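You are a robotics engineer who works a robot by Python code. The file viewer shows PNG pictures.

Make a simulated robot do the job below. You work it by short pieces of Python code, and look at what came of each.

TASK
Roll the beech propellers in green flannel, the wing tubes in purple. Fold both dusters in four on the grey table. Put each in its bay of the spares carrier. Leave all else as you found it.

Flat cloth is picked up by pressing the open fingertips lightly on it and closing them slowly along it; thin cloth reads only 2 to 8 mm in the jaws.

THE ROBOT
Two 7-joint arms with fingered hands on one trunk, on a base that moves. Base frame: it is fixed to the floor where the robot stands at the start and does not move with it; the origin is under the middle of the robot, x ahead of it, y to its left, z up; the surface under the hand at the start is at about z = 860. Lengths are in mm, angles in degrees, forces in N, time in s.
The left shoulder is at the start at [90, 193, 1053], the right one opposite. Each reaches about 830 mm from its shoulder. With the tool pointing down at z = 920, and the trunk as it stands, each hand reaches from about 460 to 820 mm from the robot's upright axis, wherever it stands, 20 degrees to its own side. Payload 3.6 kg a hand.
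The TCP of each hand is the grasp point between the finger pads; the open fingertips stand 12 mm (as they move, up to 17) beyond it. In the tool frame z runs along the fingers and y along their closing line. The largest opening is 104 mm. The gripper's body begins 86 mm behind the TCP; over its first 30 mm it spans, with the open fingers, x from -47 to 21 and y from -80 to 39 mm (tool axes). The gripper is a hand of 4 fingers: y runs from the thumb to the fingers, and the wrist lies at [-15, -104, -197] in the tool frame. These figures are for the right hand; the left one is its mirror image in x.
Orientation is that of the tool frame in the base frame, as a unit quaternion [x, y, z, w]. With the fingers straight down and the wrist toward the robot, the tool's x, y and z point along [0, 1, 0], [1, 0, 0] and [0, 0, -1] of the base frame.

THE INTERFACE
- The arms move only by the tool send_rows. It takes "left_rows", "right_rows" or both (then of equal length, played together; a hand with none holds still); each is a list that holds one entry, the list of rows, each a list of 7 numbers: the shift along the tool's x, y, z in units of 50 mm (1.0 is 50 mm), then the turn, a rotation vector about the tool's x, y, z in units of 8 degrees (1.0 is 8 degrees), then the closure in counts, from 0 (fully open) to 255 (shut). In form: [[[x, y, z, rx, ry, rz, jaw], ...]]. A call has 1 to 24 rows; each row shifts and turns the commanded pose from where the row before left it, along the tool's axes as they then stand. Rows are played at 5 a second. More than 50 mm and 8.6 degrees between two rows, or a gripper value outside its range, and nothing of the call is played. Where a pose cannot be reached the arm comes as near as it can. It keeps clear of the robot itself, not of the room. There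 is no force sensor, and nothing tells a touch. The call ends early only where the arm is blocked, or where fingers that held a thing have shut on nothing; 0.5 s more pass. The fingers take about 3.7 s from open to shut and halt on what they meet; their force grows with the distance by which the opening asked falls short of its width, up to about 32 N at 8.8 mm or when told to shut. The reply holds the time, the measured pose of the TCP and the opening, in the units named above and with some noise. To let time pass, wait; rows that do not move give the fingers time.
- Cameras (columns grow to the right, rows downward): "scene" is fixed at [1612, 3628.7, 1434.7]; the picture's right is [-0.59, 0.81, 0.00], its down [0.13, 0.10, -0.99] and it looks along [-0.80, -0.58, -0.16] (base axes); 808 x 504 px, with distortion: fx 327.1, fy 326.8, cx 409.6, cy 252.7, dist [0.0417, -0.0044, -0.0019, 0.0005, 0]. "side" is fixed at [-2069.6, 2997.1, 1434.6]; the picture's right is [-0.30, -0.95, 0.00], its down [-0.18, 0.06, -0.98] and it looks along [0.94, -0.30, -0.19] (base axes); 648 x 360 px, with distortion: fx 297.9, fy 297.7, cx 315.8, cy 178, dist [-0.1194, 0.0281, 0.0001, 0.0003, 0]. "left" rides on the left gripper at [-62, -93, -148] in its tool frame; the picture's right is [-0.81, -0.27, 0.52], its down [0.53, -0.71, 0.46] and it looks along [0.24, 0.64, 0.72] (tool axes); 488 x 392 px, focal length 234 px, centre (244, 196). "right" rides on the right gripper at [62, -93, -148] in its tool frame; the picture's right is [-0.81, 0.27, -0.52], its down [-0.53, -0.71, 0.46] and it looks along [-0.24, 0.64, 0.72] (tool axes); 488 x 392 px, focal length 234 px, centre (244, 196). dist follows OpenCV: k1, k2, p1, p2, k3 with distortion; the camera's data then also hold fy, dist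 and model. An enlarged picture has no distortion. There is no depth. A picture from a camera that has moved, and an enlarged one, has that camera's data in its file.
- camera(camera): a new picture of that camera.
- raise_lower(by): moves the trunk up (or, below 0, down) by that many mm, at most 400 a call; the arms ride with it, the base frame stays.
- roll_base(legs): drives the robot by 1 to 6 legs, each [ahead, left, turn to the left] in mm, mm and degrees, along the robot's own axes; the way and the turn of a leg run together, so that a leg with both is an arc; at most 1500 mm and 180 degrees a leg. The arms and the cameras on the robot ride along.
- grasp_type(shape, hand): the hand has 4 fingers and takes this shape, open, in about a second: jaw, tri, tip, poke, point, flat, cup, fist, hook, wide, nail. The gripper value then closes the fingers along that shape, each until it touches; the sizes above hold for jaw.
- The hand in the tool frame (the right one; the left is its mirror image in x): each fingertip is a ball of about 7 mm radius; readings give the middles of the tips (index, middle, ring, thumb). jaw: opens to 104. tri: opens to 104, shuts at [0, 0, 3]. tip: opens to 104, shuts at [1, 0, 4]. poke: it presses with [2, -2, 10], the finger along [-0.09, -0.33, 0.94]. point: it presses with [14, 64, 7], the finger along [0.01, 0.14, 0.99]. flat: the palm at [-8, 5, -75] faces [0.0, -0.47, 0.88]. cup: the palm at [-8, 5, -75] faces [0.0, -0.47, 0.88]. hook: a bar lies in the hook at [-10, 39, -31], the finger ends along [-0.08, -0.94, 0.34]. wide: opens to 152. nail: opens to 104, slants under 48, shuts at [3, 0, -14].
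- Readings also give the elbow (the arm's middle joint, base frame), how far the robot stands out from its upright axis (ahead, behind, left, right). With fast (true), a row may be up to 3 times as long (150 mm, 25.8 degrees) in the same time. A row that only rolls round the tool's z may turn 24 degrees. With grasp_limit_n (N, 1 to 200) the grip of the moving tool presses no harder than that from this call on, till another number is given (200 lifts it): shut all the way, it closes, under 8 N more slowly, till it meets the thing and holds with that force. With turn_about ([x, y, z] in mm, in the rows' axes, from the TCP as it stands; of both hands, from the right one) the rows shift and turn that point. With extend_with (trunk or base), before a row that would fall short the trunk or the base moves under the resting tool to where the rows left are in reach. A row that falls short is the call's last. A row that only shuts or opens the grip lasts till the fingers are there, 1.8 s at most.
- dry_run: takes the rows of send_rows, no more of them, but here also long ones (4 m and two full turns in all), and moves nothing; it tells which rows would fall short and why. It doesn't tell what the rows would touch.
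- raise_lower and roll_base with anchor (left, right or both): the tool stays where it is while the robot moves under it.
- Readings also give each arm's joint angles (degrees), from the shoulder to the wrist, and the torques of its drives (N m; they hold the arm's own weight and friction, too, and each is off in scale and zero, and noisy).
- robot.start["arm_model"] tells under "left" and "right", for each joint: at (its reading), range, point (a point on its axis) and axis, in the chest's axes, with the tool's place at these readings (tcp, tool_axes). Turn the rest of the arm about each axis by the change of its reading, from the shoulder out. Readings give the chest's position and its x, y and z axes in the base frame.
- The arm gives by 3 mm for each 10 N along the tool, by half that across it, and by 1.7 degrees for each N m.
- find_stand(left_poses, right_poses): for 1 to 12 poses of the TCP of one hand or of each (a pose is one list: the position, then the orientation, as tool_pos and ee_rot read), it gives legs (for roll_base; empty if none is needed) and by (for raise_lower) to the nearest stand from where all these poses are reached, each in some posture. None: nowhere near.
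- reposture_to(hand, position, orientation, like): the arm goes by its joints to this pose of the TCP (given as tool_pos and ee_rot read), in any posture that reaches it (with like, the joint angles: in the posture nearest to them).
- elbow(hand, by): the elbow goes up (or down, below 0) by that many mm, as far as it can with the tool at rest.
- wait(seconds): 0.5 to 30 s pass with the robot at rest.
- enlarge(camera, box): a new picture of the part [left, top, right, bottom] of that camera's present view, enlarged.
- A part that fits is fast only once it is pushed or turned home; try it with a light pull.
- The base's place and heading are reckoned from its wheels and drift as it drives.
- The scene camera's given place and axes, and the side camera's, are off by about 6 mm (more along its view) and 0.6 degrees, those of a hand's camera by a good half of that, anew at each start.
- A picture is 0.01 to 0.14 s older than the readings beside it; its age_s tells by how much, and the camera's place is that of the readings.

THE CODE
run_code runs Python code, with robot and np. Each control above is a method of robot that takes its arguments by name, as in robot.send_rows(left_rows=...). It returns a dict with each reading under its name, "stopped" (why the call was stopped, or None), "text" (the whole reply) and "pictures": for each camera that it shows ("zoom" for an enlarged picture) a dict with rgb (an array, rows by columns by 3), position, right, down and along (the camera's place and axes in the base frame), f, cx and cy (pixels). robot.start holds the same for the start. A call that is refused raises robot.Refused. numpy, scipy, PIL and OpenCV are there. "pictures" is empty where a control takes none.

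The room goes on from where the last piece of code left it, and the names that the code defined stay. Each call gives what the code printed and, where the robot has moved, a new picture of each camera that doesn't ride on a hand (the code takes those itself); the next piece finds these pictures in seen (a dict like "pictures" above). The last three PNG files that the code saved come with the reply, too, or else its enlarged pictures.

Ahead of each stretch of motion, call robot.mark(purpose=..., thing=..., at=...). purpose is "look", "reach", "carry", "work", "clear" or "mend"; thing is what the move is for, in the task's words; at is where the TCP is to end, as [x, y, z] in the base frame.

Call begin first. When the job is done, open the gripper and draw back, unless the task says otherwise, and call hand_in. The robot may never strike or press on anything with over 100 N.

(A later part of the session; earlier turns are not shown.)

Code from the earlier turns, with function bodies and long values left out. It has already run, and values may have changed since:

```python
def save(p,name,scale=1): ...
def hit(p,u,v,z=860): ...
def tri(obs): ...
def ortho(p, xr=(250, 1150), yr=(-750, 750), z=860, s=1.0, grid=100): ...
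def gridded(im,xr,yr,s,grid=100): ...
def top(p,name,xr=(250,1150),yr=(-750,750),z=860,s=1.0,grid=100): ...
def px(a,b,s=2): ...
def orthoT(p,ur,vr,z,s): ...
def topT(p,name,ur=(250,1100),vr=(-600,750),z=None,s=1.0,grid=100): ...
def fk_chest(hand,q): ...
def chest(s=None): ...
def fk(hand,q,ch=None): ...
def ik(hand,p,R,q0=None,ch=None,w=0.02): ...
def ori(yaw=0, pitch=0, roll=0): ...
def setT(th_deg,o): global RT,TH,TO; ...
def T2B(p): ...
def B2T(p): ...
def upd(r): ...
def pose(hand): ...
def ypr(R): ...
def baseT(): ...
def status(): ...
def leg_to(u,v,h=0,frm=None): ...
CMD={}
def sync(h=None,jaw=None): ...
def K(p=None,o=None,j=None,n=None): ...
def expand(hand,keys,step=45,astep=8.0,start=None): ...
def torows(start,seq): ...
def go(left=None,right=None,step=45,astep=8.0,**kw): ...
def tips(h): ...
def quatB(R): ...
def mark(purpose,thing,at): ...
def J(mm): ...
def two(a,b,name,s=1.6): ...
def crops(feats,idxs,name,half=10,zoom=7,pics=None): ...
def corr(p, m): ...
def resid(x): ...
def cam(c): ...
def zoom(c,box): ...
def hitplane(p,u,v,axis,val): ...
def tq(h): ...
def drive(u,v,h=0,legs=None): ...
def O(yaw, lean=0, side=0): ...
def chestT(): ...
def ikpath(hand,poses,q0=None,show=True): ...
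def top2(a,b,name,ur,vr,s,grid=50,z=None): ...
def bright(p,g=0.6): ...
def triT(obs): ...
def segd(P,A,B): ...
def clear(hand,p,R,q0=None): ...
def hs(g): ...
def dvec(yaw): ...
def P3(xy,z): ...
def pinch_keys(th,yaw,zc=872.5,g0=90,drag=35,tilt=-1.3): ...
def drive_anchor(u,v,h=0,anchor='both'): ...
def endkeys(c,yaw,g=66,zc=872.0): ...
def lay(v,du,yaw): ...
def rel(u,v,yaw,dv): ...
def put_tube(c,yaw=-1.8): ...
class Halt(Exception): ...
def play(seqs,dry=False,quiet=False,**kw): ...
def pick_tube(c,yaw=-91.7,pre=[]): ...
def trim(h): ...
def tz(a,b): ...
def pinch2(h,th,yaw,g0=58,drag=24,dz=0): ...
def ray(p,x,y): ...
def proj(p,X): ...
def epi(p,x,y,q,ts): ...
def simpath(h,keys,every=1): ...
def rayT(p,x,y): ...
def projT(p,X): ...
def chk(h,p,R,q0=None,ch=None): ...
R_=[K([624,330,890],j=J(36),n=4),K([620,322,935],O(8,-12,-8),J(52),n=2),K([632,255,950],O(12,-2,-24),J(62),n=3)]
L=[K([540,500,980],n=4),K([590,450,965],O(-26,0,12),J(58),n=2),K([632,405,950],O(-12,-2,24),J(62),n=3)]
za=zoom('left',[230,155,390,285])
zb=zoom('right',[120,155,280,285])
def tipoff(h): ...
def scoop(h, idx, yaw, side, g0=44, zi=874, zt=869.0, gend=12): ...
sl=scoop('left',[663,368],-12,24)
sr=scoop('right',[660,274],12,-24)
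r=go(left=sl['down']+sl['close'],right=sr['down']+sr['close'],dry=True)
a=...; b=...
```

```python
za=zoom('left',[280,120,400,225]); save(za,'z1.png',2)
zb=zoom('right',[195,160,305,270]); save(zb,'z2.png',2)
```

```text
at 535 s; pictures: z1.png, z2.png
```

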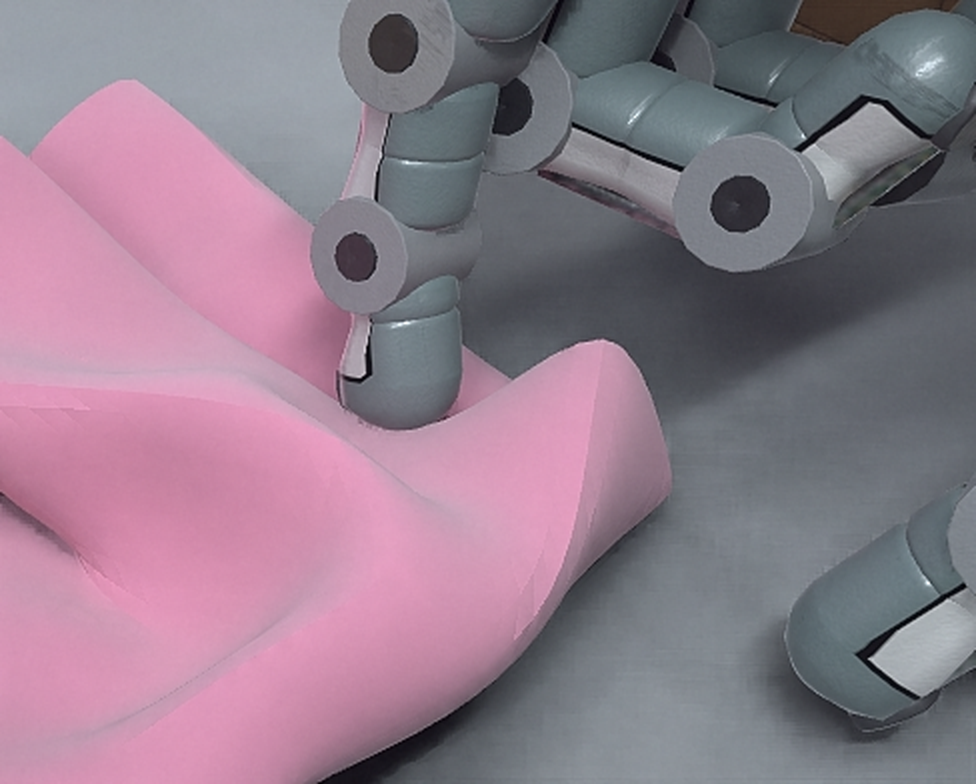

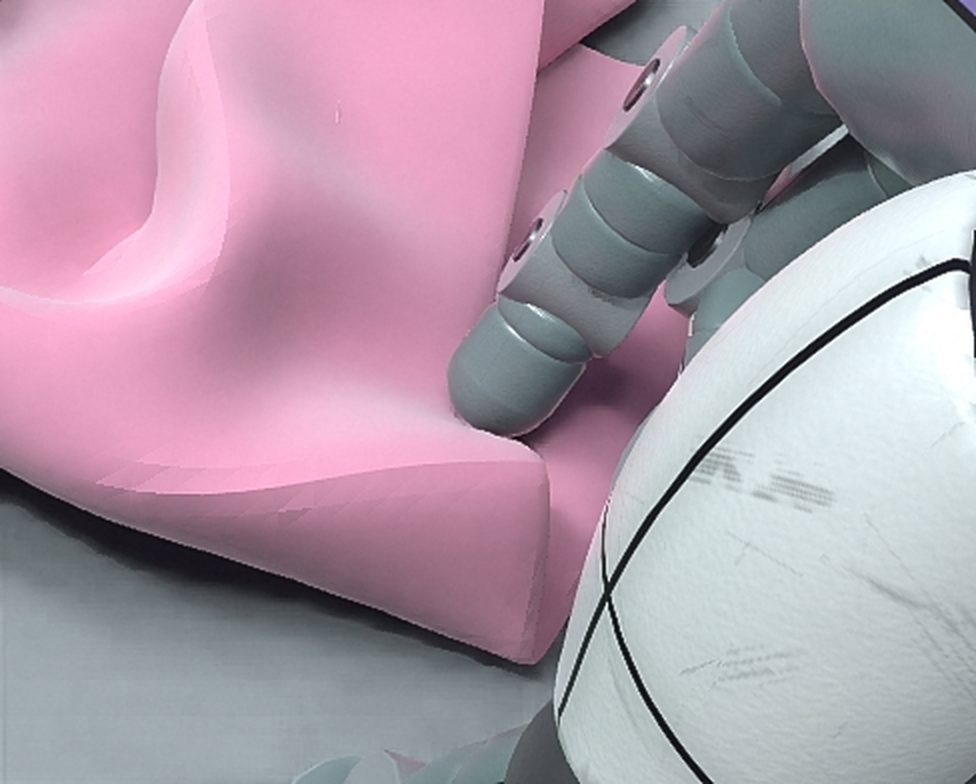

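```python
sr=scoop('right',[658,280],10,-24)
sr['close'][0]['p']=sr['close'][0]['p']+[0,0,0.0]
go(left=sl['close'],right=sr['close'])
print(tips('left')[[0,3]].round(1),tips('right')[[0,3]].round(1))
pl=CMD['left'][0].copy(); pr=CMD['right'][0].copy()
mark('work','pink duster',[660,380,930])
go(left=[K(pl+[4,5,45],O(-8,-4,24),n=3)],right=[K(pr+[4,-5,45],O(8,-4,-24),n=3)])
a=cam('left'); b=cam('right'); two(a,b,'hands.png')
zs=zoom('side',[457,158,477,170]); save(zs,'z3.png',1.5)
```

```text
left [651.4 370.9 875.7] [-11.9  -5.8 -24.1] err [-0.6 -1.  -0.4] 0.1 open 13.6 q [111, 58, -76, 113, 68, -49, 55]
right [646.9 276.  876.6] [10.  -5.6 24. ] err [ 0.1 -0.5  0.5] 0.2 open 7.8 q [115, 39, -81, 113, 52, -58, 77]
[[658.6 367.2 875. ]
 [644.  371.1 874.2]] [[655.4 280.2 875.3]
 [638.5 275.4 874.1]]
left [656.2 375.5 920.1] [ -7.2  -7.2 -23.1] err [ 0.2 -1.3 -1. ] 0.3 open 13.6 q [115, 57, -72, 116, 66, -56, 62]
right [650.9 271.6 921.9] [ 7.4 -6.9 23.2] err [0.  0.  0.8] 0.3 open 7.8 q [120, 39, -78, 114, 55, -64, 79]
at 538 s; pictures: scene, side, hands.png, z3.png
```

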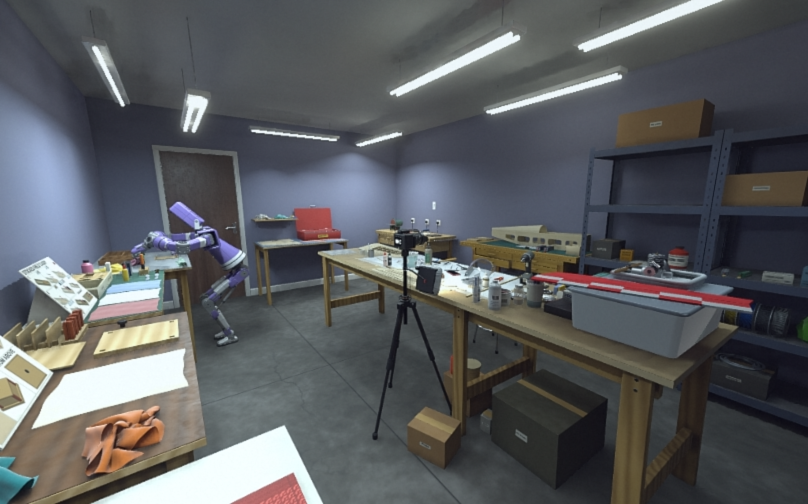

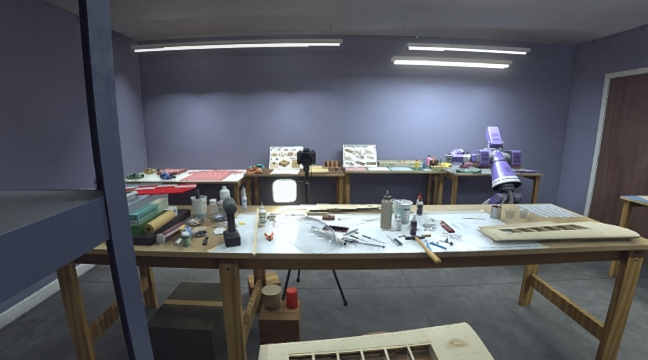

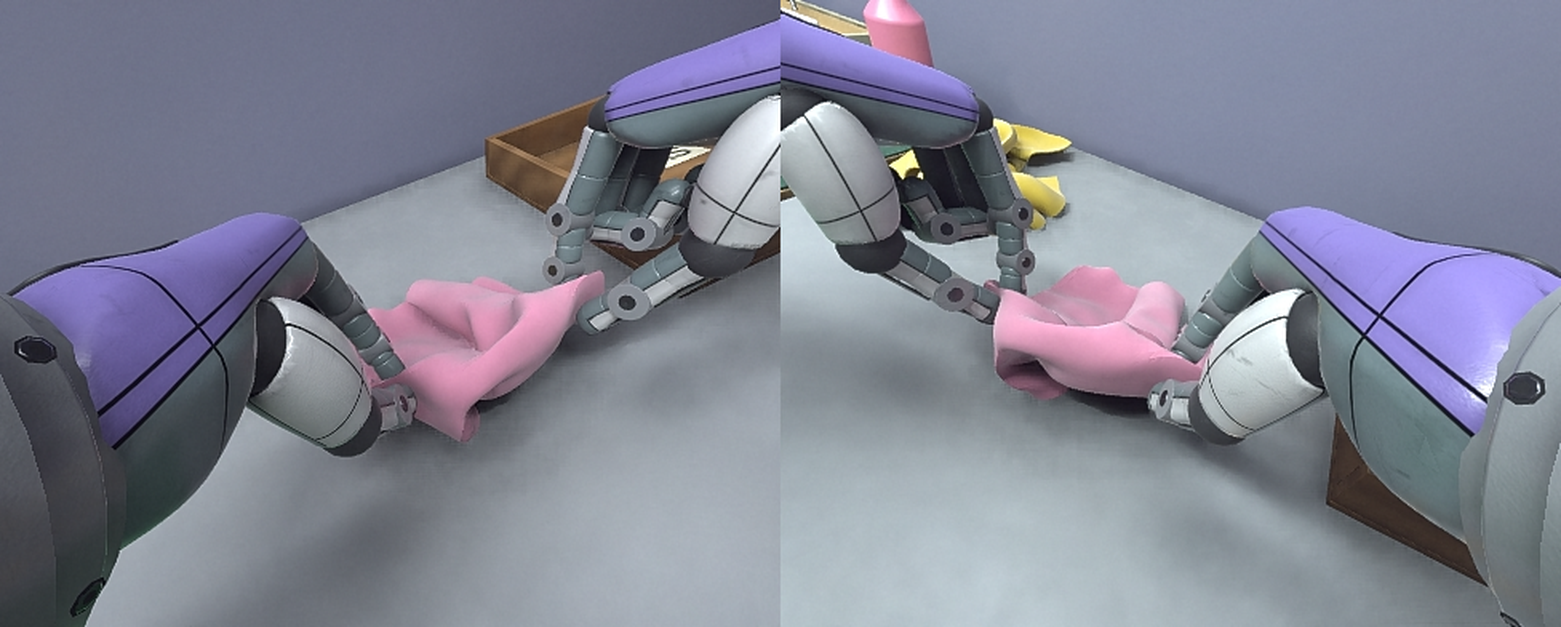

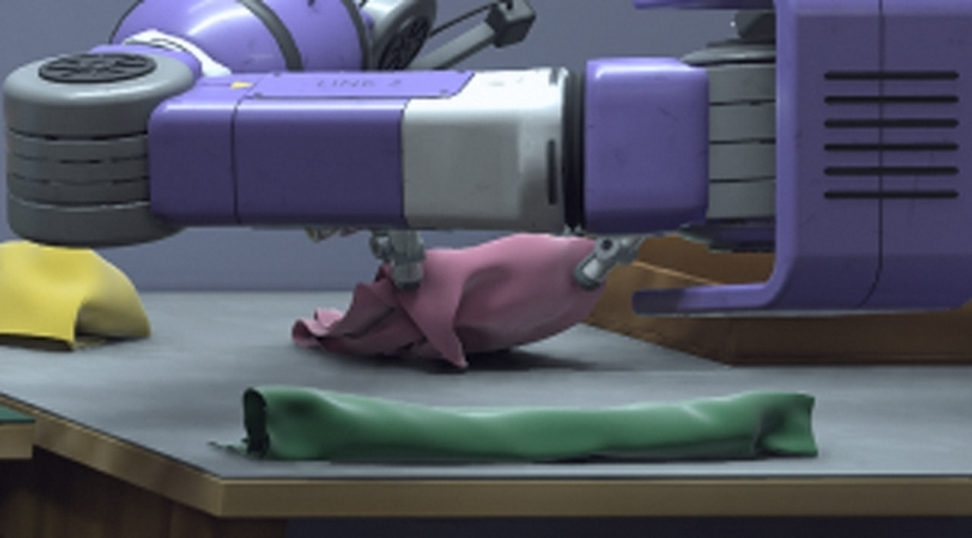

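```python
mark('work','pink duster',[700,380,1050])
go(left=[K([700,380,1050],O(-6,-10,22),n=5)],right=[K([698,264,1050],O(6,-10,-22),n=5)])
a=cam('left'); b=cam('right'); two(a,b,'hands.png')
zs=zoom('side',[450,144,486,170]); save(zs,'z3.png',1.5)
zc=zoom('scene',[116,235,146,268]); save(zc,'z1.png',1.3)
```

```text
left [ 700.2  378.7 1049.4] [ -5.6 -12.3 -20.7] err [ 0.2 -1.3 -0.6] 0.3 open 13.6 q [130, 49, -68, 102, 74, -67, 55]
right [ 698.3  263.7 1050.7] [  5.8 -12.   21. ] err [ 0.3 -0.3  0.7] 0.3 open 7.8 q [134, 33, -74, 100, 66, -69, 69]
at 541 s; pictures: scene, side, hands.png, z3.png, z1.png
```

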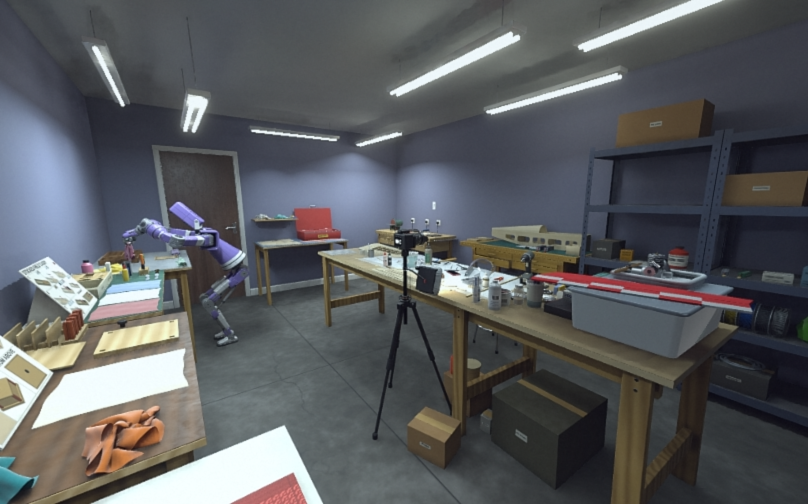

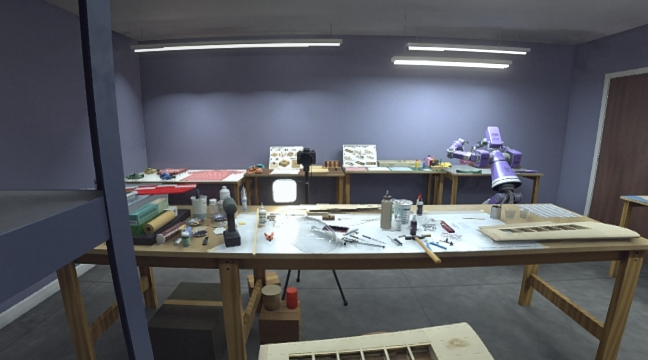

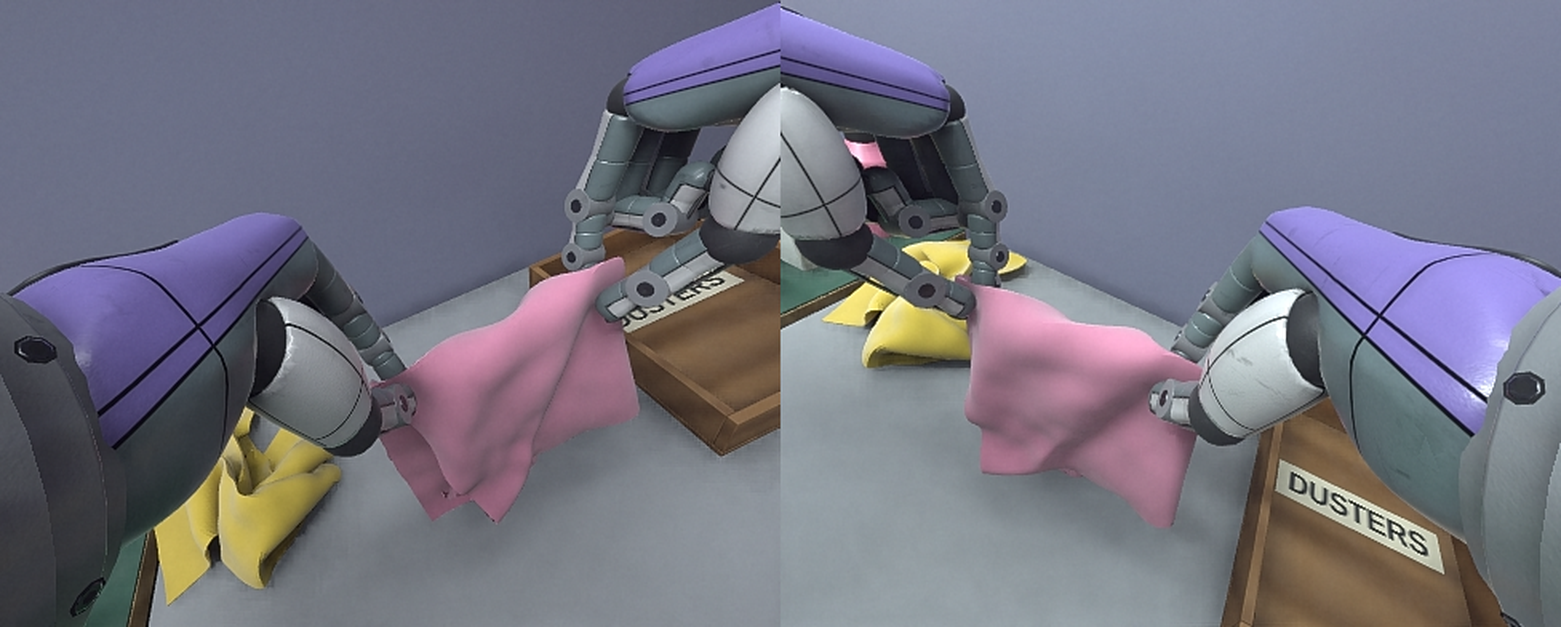

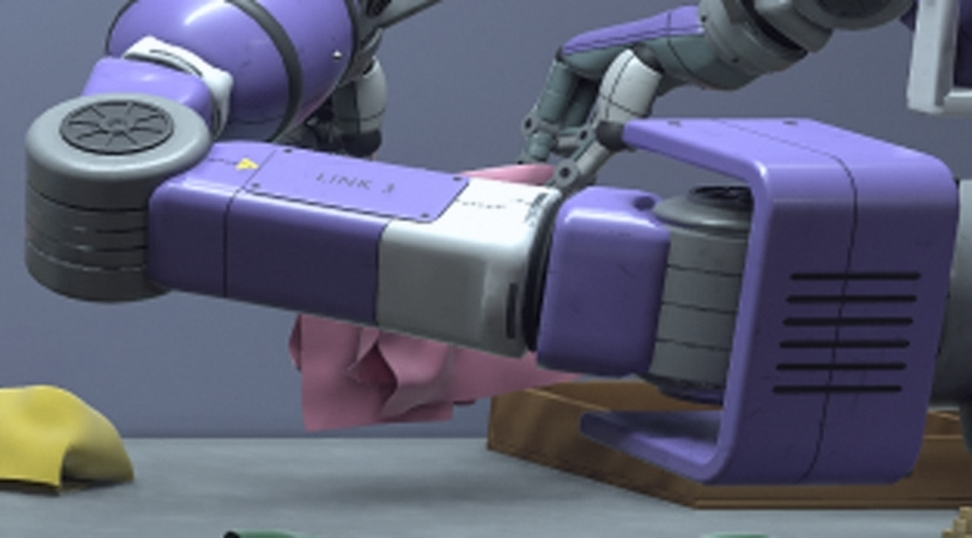

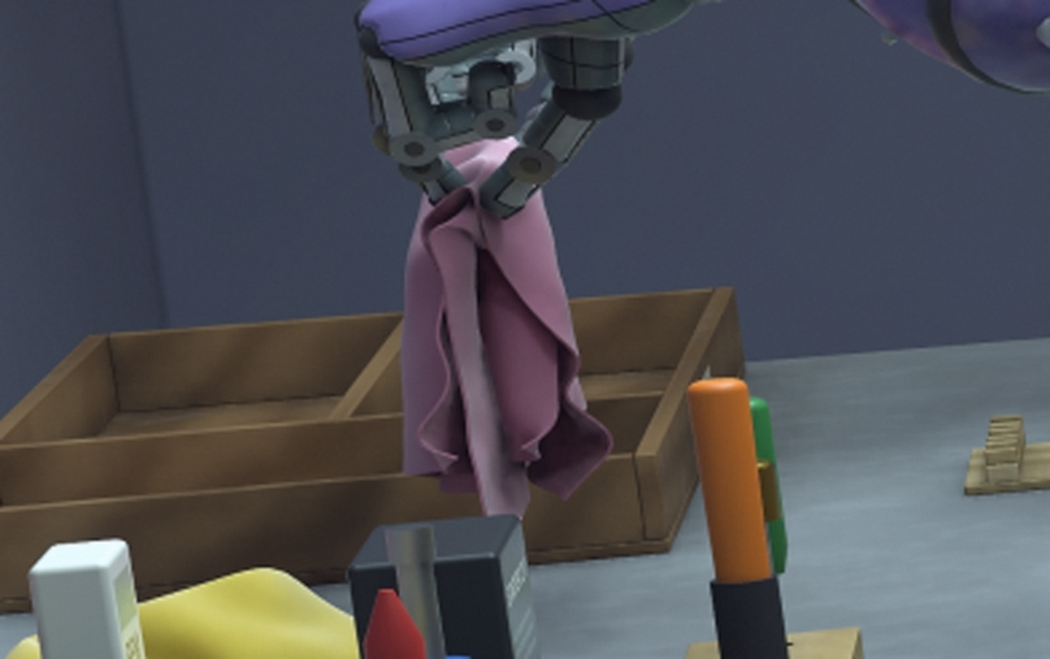

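```python
za=zoom('left',[220,150,420,335]); save(za,'z1.png',2)
zb=zoom('right',[95,160,290,340]); save(zb,'z2.png',2)
```

```text
at 542 s; pictures: z1.png, z2.png
```

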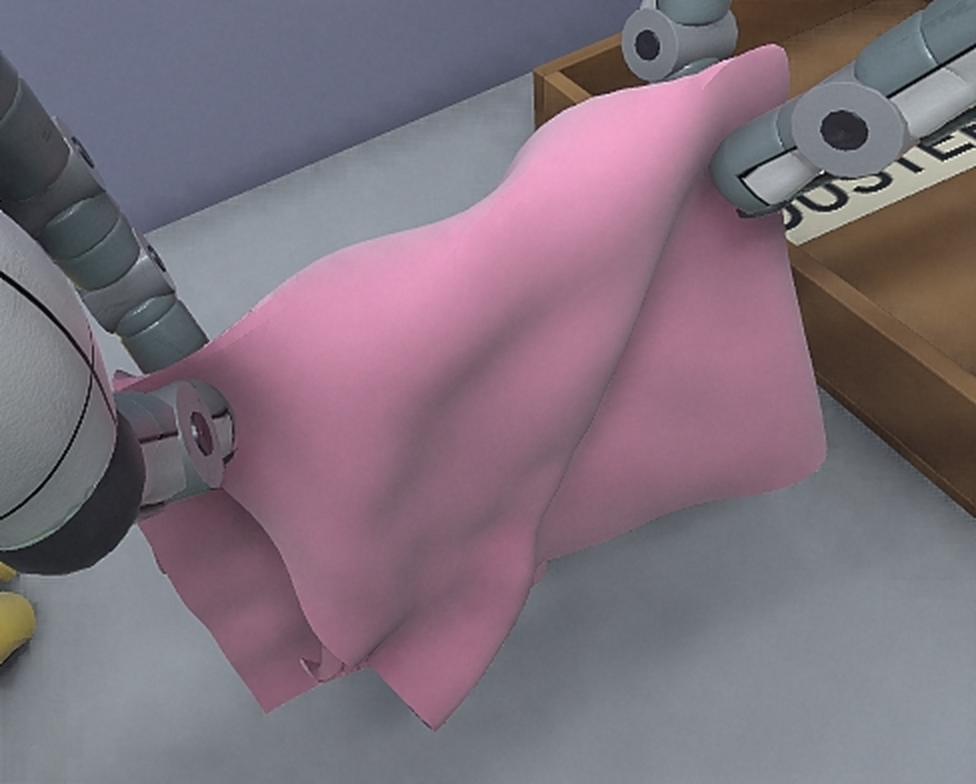

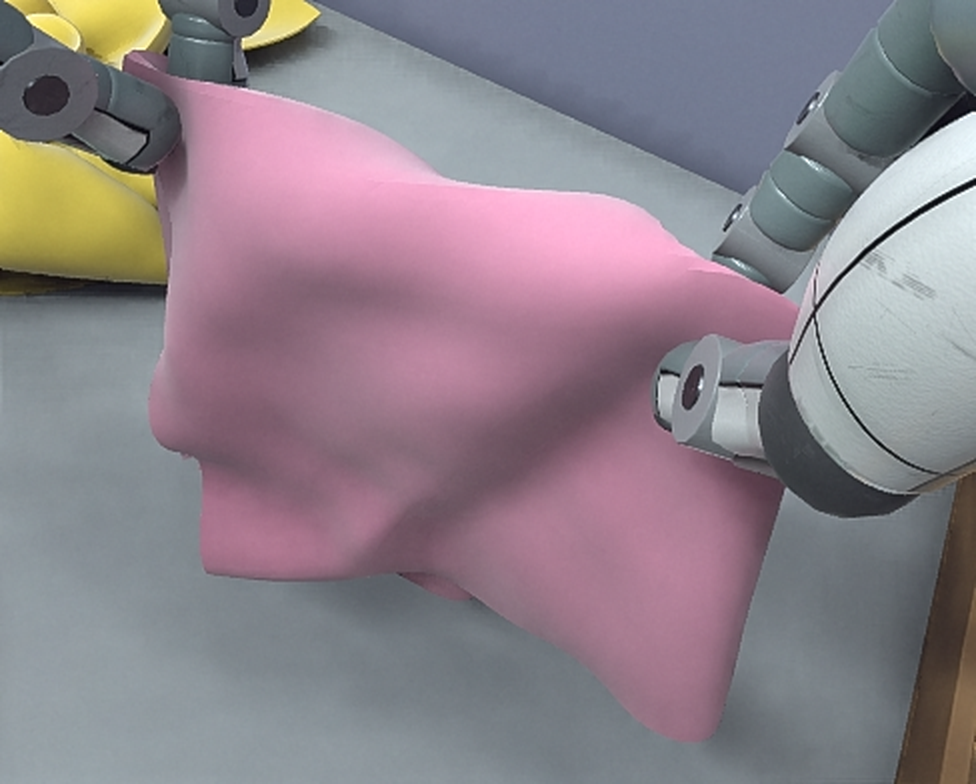

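```python
print('near BR',triT([(za,815/2,478/2),(zb,700/2,740/2)]))
print('B',triT([(za,435/2,728/2),(zb,205/2,570/2)]))
print('tuck',triT([(za,345/2,668/2),(zb,170/2,447/2)]))
print('far R',triT([(za,543/2,572/2),(zb,462/2,600/2)]))
print('top mid',triT([(za,470/2,210/2),(zb,440/2,178/2)]))
o,d_=rayT(za,268/2,710/2)
for t in (280,300,320,340): print((o+t*d_).round(), (projT(zc,o+t*d_)*1.3+[47*0.8,7]).round())
```

```text
near BR (array([690.4, 231.5, 926.2]), array([2.2, 2.2]))
B (array([671.9, 353.9, 938.4]), array([0.1, 0.1]))
tuck (array([680.3, 368.2, 966.5]), array([0.4, 0.4]))
far R (array([705.4, 302.3, 910.3]), array([0., 0.]))
top mid (array([ 697.5,  318.6, 1061.7]), array([0.5, 0.5]))
[696. 387. 931.] [509. 478.]
[704. 387. 913.] [488. 523.]
[713. 388. 895.] [467. 569.]
[721. 388. 877.] [447. 614.]
at 542 s; pictures: none, as the robot has not moved
```

```python
def pairkeys(path,vl,vr,side=22,yaw=6):
    L=[K([u,vl,z],O(-yaw,ln,side),n=n) for u,z,ln,n in path]; R=[K([u,vr,z],O(yaw,ln,-side),n=n) for u,z,ln,n in path]
    return L,R
L,R_=pairkeys([(895,1025,-28,6),(905,1005,-29,2),(860,955,-27,2),(810,908,-26,3),(772,882,-28,3)],381,263)
r=go(left=L,right=R_,dry=True)
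if 'every row' in r['text']:
    mark('work','pink duster',[772,381,882])
    go(left=L,right=R_)
    a=cam('left'); b=cam('right'); two(a,b,'hands.png')
    zs=zoom('side',[452,154,476,168]); save(zs,'z3.png',1.5)
```

```text
every row is in reach
left fingertips at the last pose, as now bent (base frame): [[857.0, 126.0, 884.0], [836.0, 166.0, 925.0], [840.0, 184.0, 926.0], [844.0, 132.0, 877.0]]
right fingertips at the last pose, as now bent (base frame): [[825.0, 18.0, 885.0], [783.0, -2.0, 926.0], [777.0, -20.0, 927.0], [811.0, 20.0, 877.0]]
left [772.2 380.4 880.9] [ -6.2 -30.1 -18.8] err [ 0.2 -0.6 -1.1] 0.2 open 9.6 q [99, 48, -66, 100, 31, -37, 63]
right [772.3 262.  882.6] [  6.6 -30.1  19. ] err [ 0.3 -1.   0.6] 0.2 open 7.8 q [105, 33, -74, 97, 20, -46, 76]
at 545 s; pictures: scene, side, hands.png, z3.png
```

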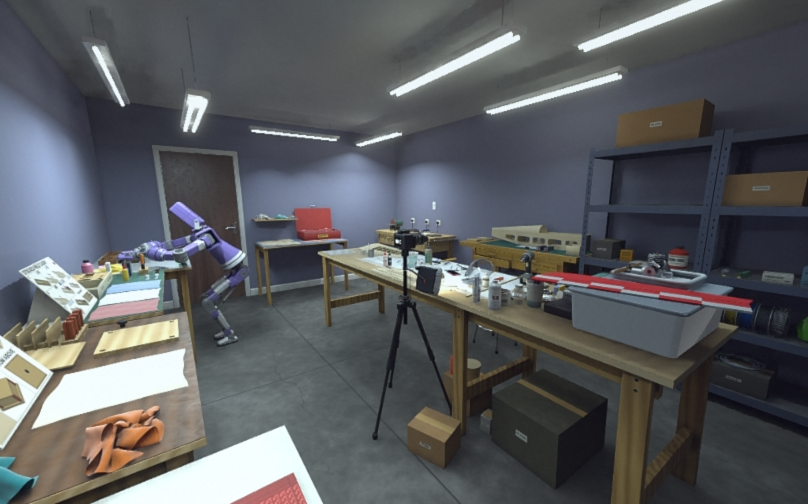

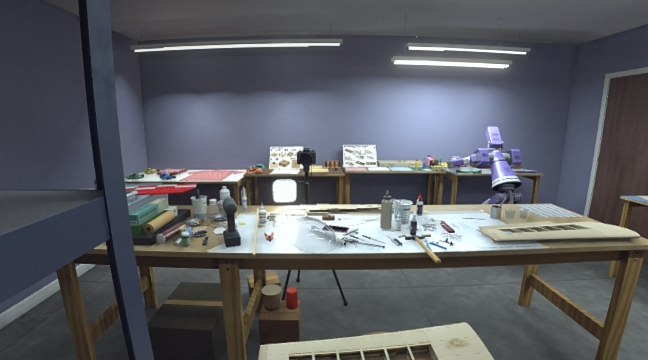

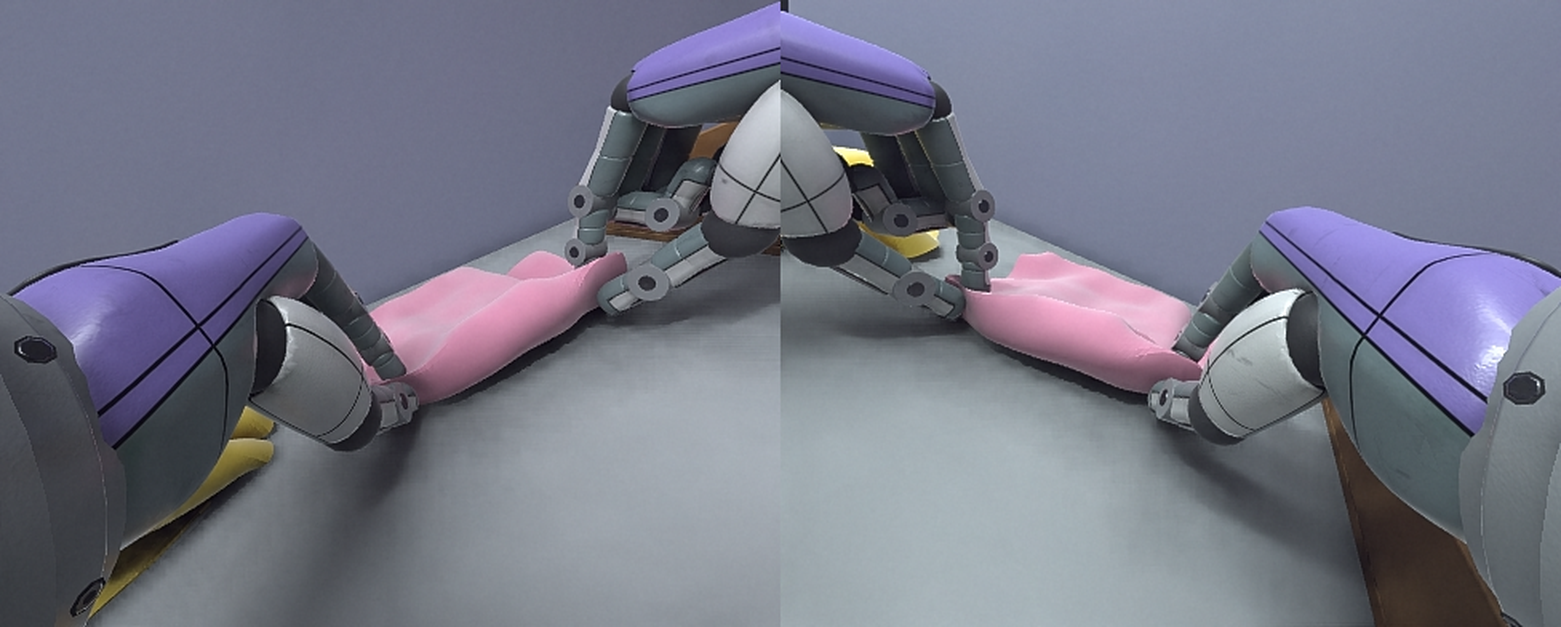

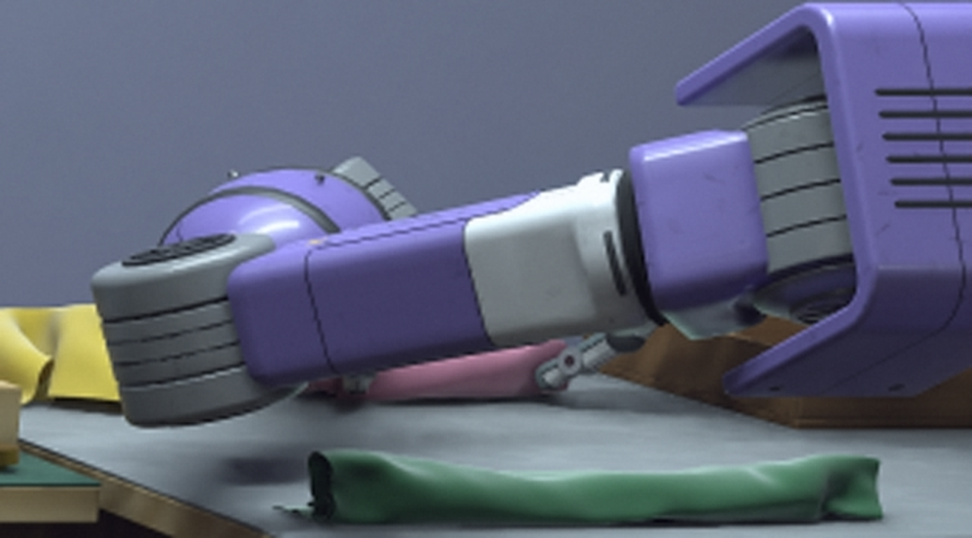

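```python
L,R_=pairkeys([(763,884,-18,4),(755,925,-12,2),(760,990,-6,2)],381,263)
L[0]['j']=R_[0]['j']=J(30); L[1]['j']=R_[1]['j']=J(40); L[2]['j']=R_[2]['j']=J(48)
L[2]['p'][1]=410; R_[2]['p'][1]=240
mark('clear','pink duster',[760,410,990])
go(left=L,right=R_)
a=cam('left'); b=cam('right'); two(a,b,'hands.png')
top2(a,b,'top.png',(730,960),((200,420),(200,420)),3.2,z=868)
zs=zoom('side',[452,154,476,168]); save(zs,'z3.png',1.5)
```

```text
left [759.5 408.7 989. ] [ -5.8  -8.1 -21.5] err [-0.5 -1.3 -1. ] 0.3 open 46.7 q [122, 45, -67, 86, 76, -62, 41]
right [760.1 239.3 991. ] [ 5.7 -8.3 21.5] err [ 0.1 -0.7  1. ] 0.2 open 47.0 q [126, 31, -72, 85, 67, -63, 56]
at 548 s; pictures: scene, side, hands.png, top.png, z3.png
```

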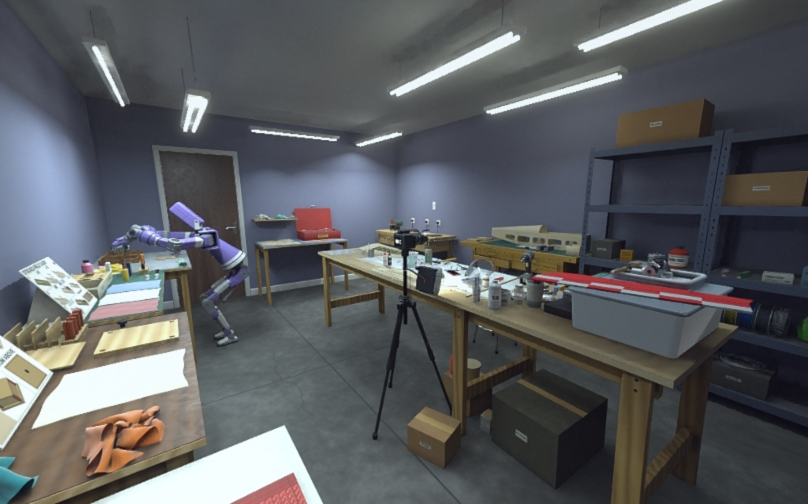

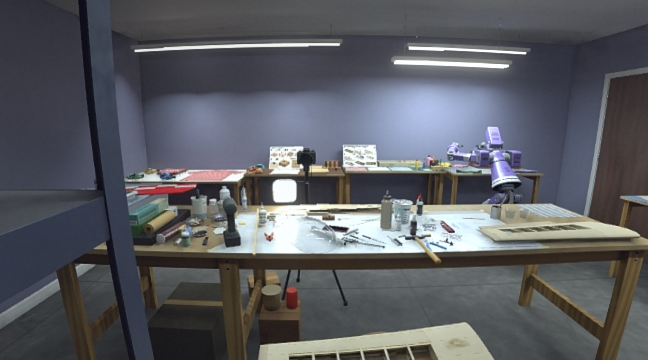

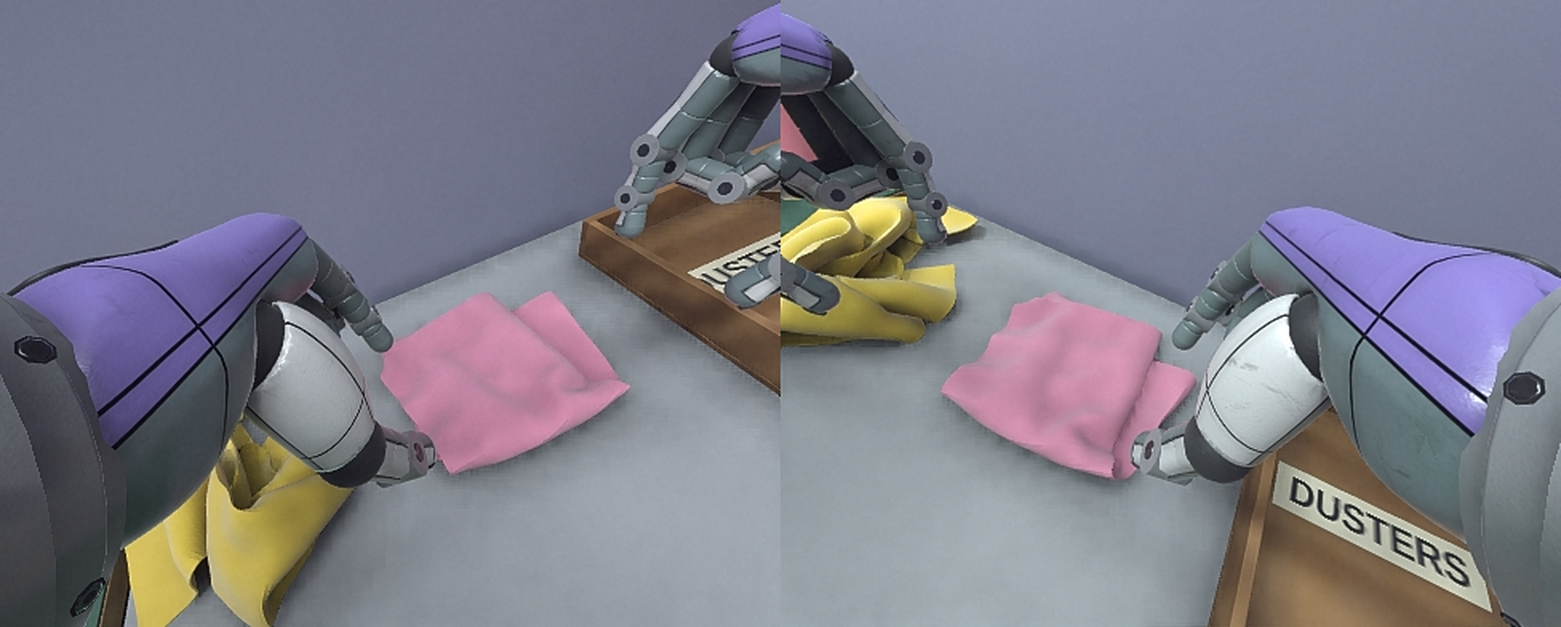

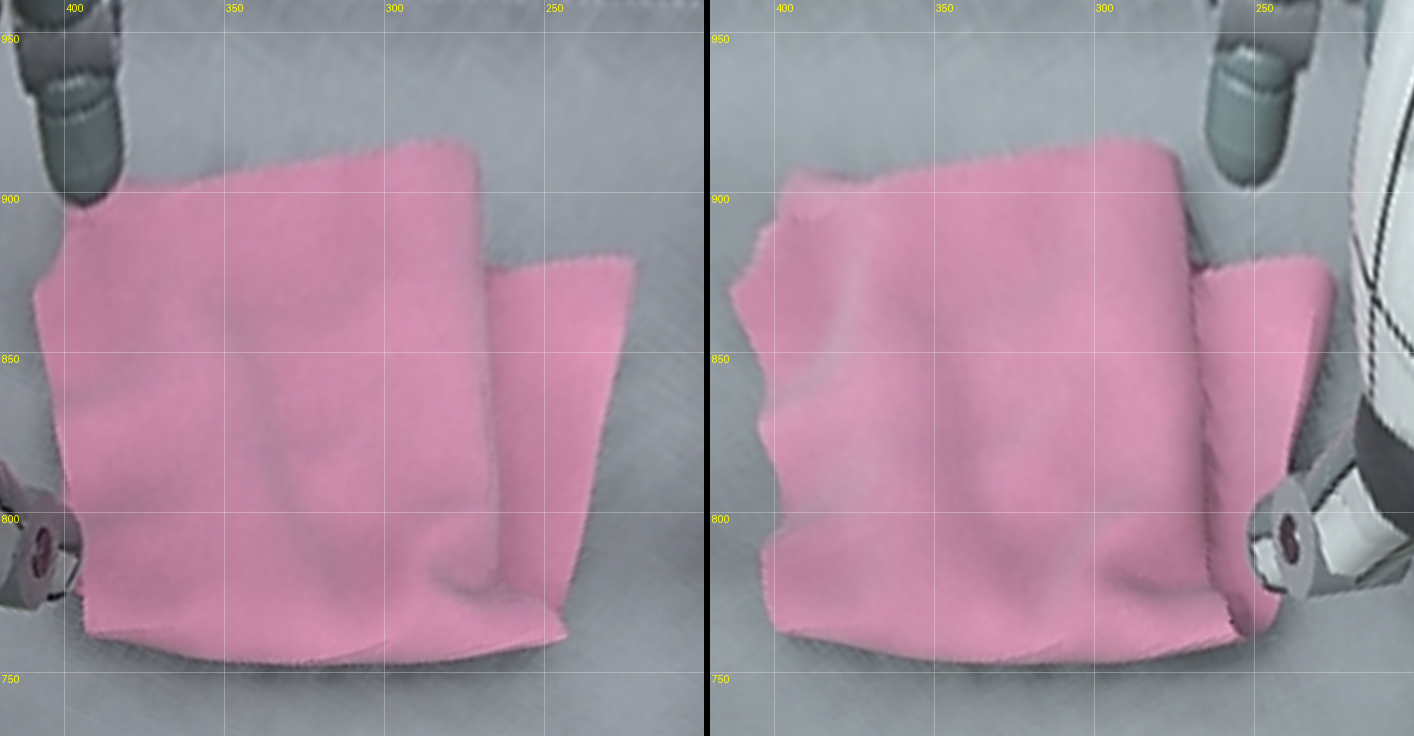

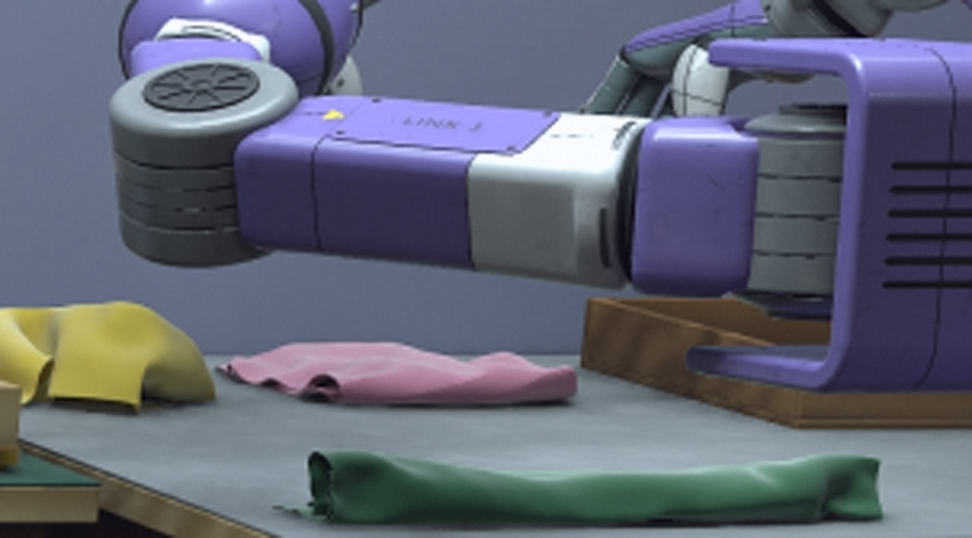

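```python
status()
za=zoom('left',[65,235,235,392]); save(za,'z1.png',2)
zb=zoom('right',[0,105,140,225]); save(zb,'z2.png',2)
zc=zoom('scene',[100,252,135,278]); save(zc,'z3.png',1.3)
```

```text
t 547.6 stopped None base [ 8.460e+01  2.658e+02 -2.000e-01] chest [ 158.  265. 1064.]
left [759.5 408.7 989. ] [ -5.8  -8.1 -21.5] open 46.7 tip q [122, 45, -67, 86, 76, -62, 41] elb [ 415.  659. 1051.]
right [760.1 239.3 991. ] [ 5.7 -8.3 21.5] open 47.0 tip q [126, 31, -72, 85, 67, -63, 56] elb [ 456.  -64. 1063.]
at 548 s; pictures: z1.png, z2.png, z3.png
```

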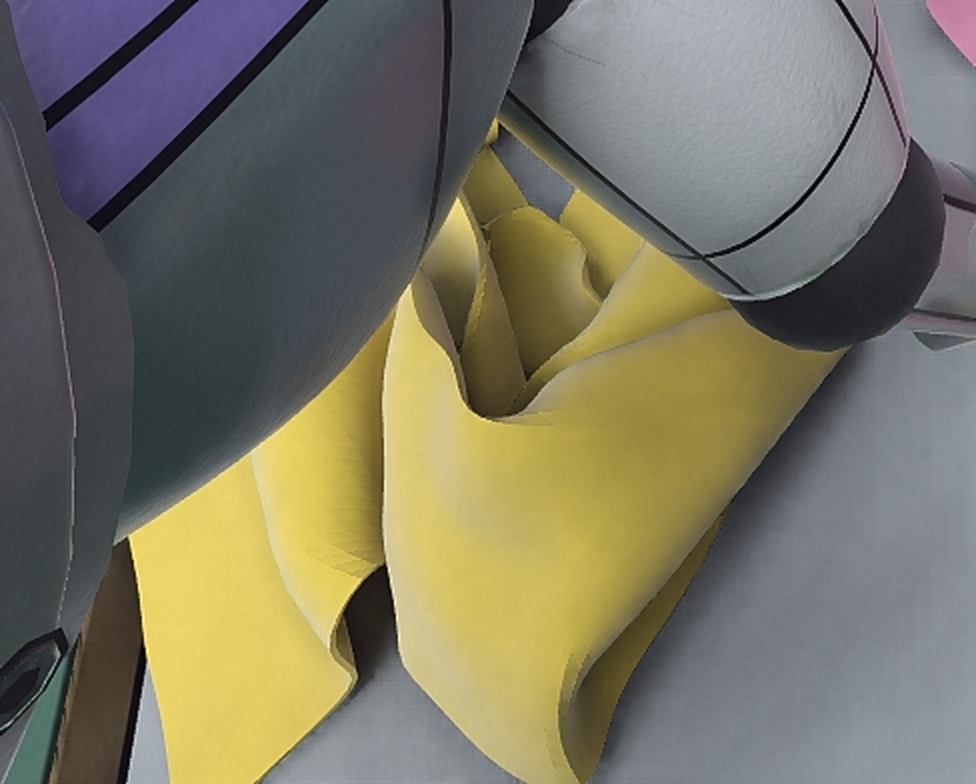

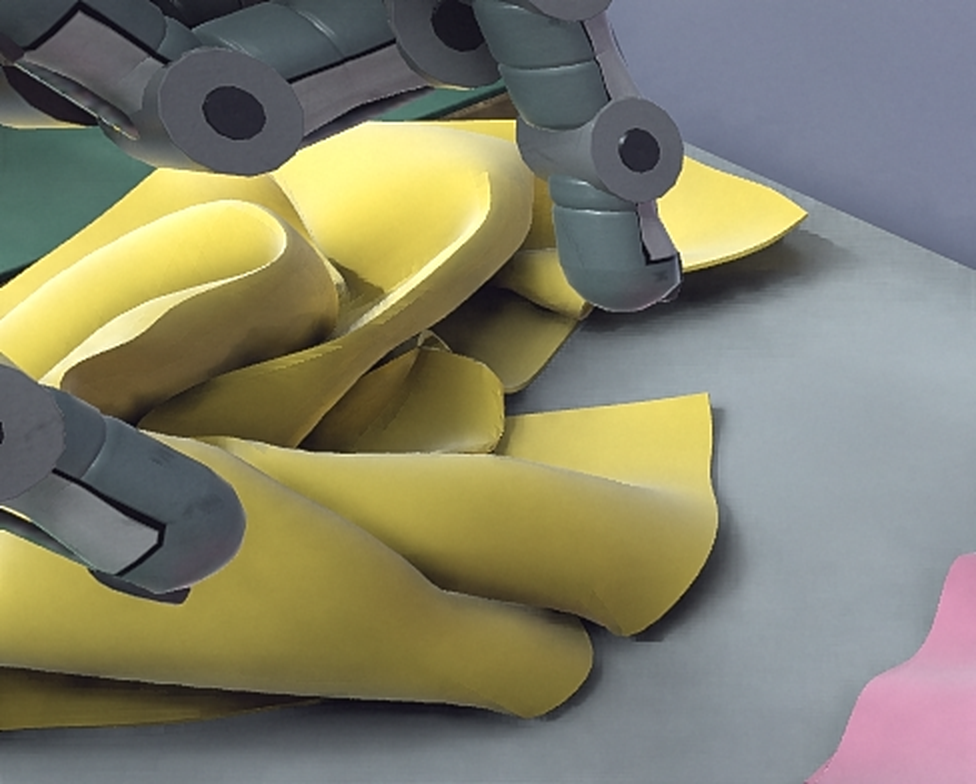

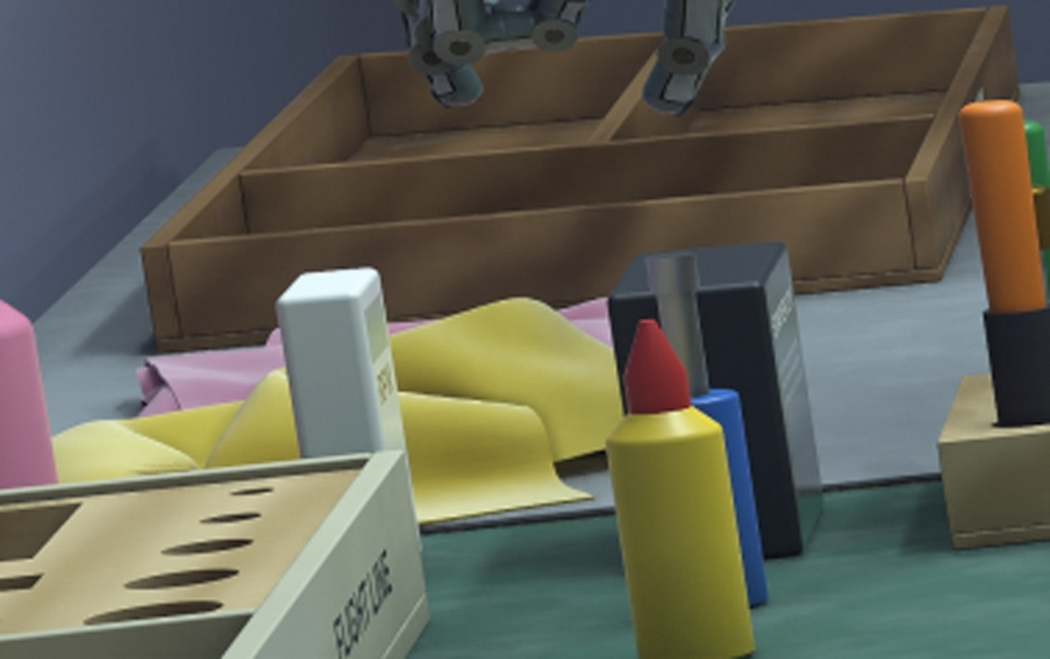

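```python
zb_old=zb; b_old=b
mark('reach','pink duster',[897,278,876])
drive(185,266,0)
R_=[K([893,268,945],O(85,-16,0),J(46),n=9)]
L=[K([845,455,1000],O(-12,-8,14),n=9)]
simpath('right',R_,4)
r=go(left=L,right=R_,dry=True)
```

```text
t 549.1 stopped None base [181.8 263.2   0. ] chest [ 258.  265. 1064.]
left [859.7 410.1 988.2] [ -5.6  -8.1 -21.4] open 46.7 tip q [122, 45, -67, 86, 76, -62, 41] elb [ 514.  659. 1050.]
right [859.8 240.6 990.4] [ 5.7 -8.4 21.4] open 47.0 tip q [126, 31, -72, 85, 67, -63, 56] elb [ 556.  -64. 1063.]
0 [863. 243. 986.] [125.  30. -72.  83.  70. -61.  46.] 0.0 0.0
4 [875. 253. 970.] [124.  25. -70.  70.  84. -59.   2.] 0.0 0.0
8 [887. 263. 953.] [124.  15. -67.  52.  94. -67. -41.] 0.0 0.0
every row is in reach
left fingertips at the last pose, as now bent (base frame): [[969.0, 164.0, 1003.0], [941.0, 202.0, 1044.0], [946.0, 219.0, 1047.0], [916.0, 194.0, 992.0]]
right fingertips at the last pose, as now bent (base frame): [[945.0, 16.0, 942.0], [926.0, -16.0, 993.0], [937.0, -24.0, 1005.0], [921.0, -42.0, 941.0]]
at 549 s; pictures: scene, side
```

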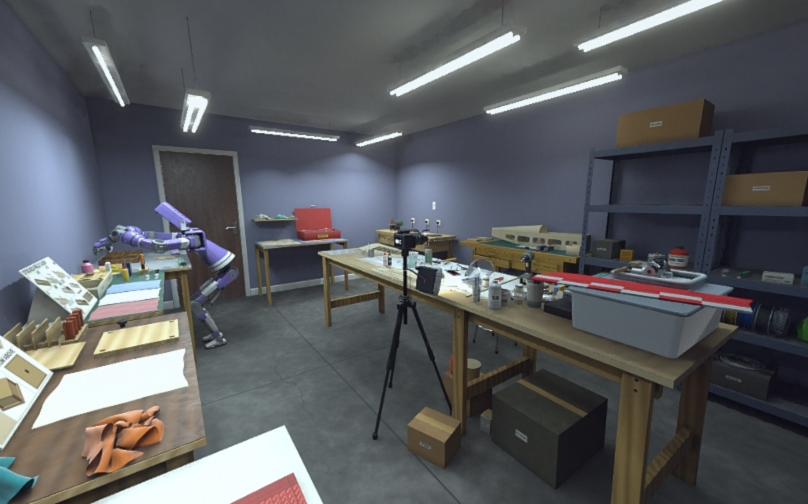

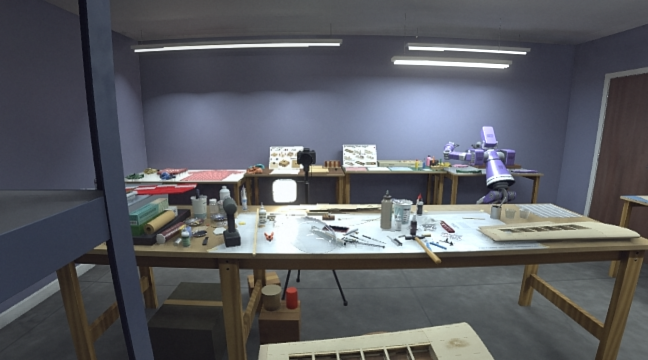

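```python
go(right=R_)
a=cam('left'); b=cam('right'); two(a,b,'hands.png')
top2(a,b,'top.png',(730,960),((200,420),(200,420)),3.2,z=868)
```

```text
right [892.8 267.8 945.1] [ 85.4  -1.6 -15.7] err [-0.2 -0.2  0.1] 0.3 open 46.7 q [126, 9, -66, 40, 96, -72, -62]
at 552 s; pictures: scene, side, hands.png, top.png
```

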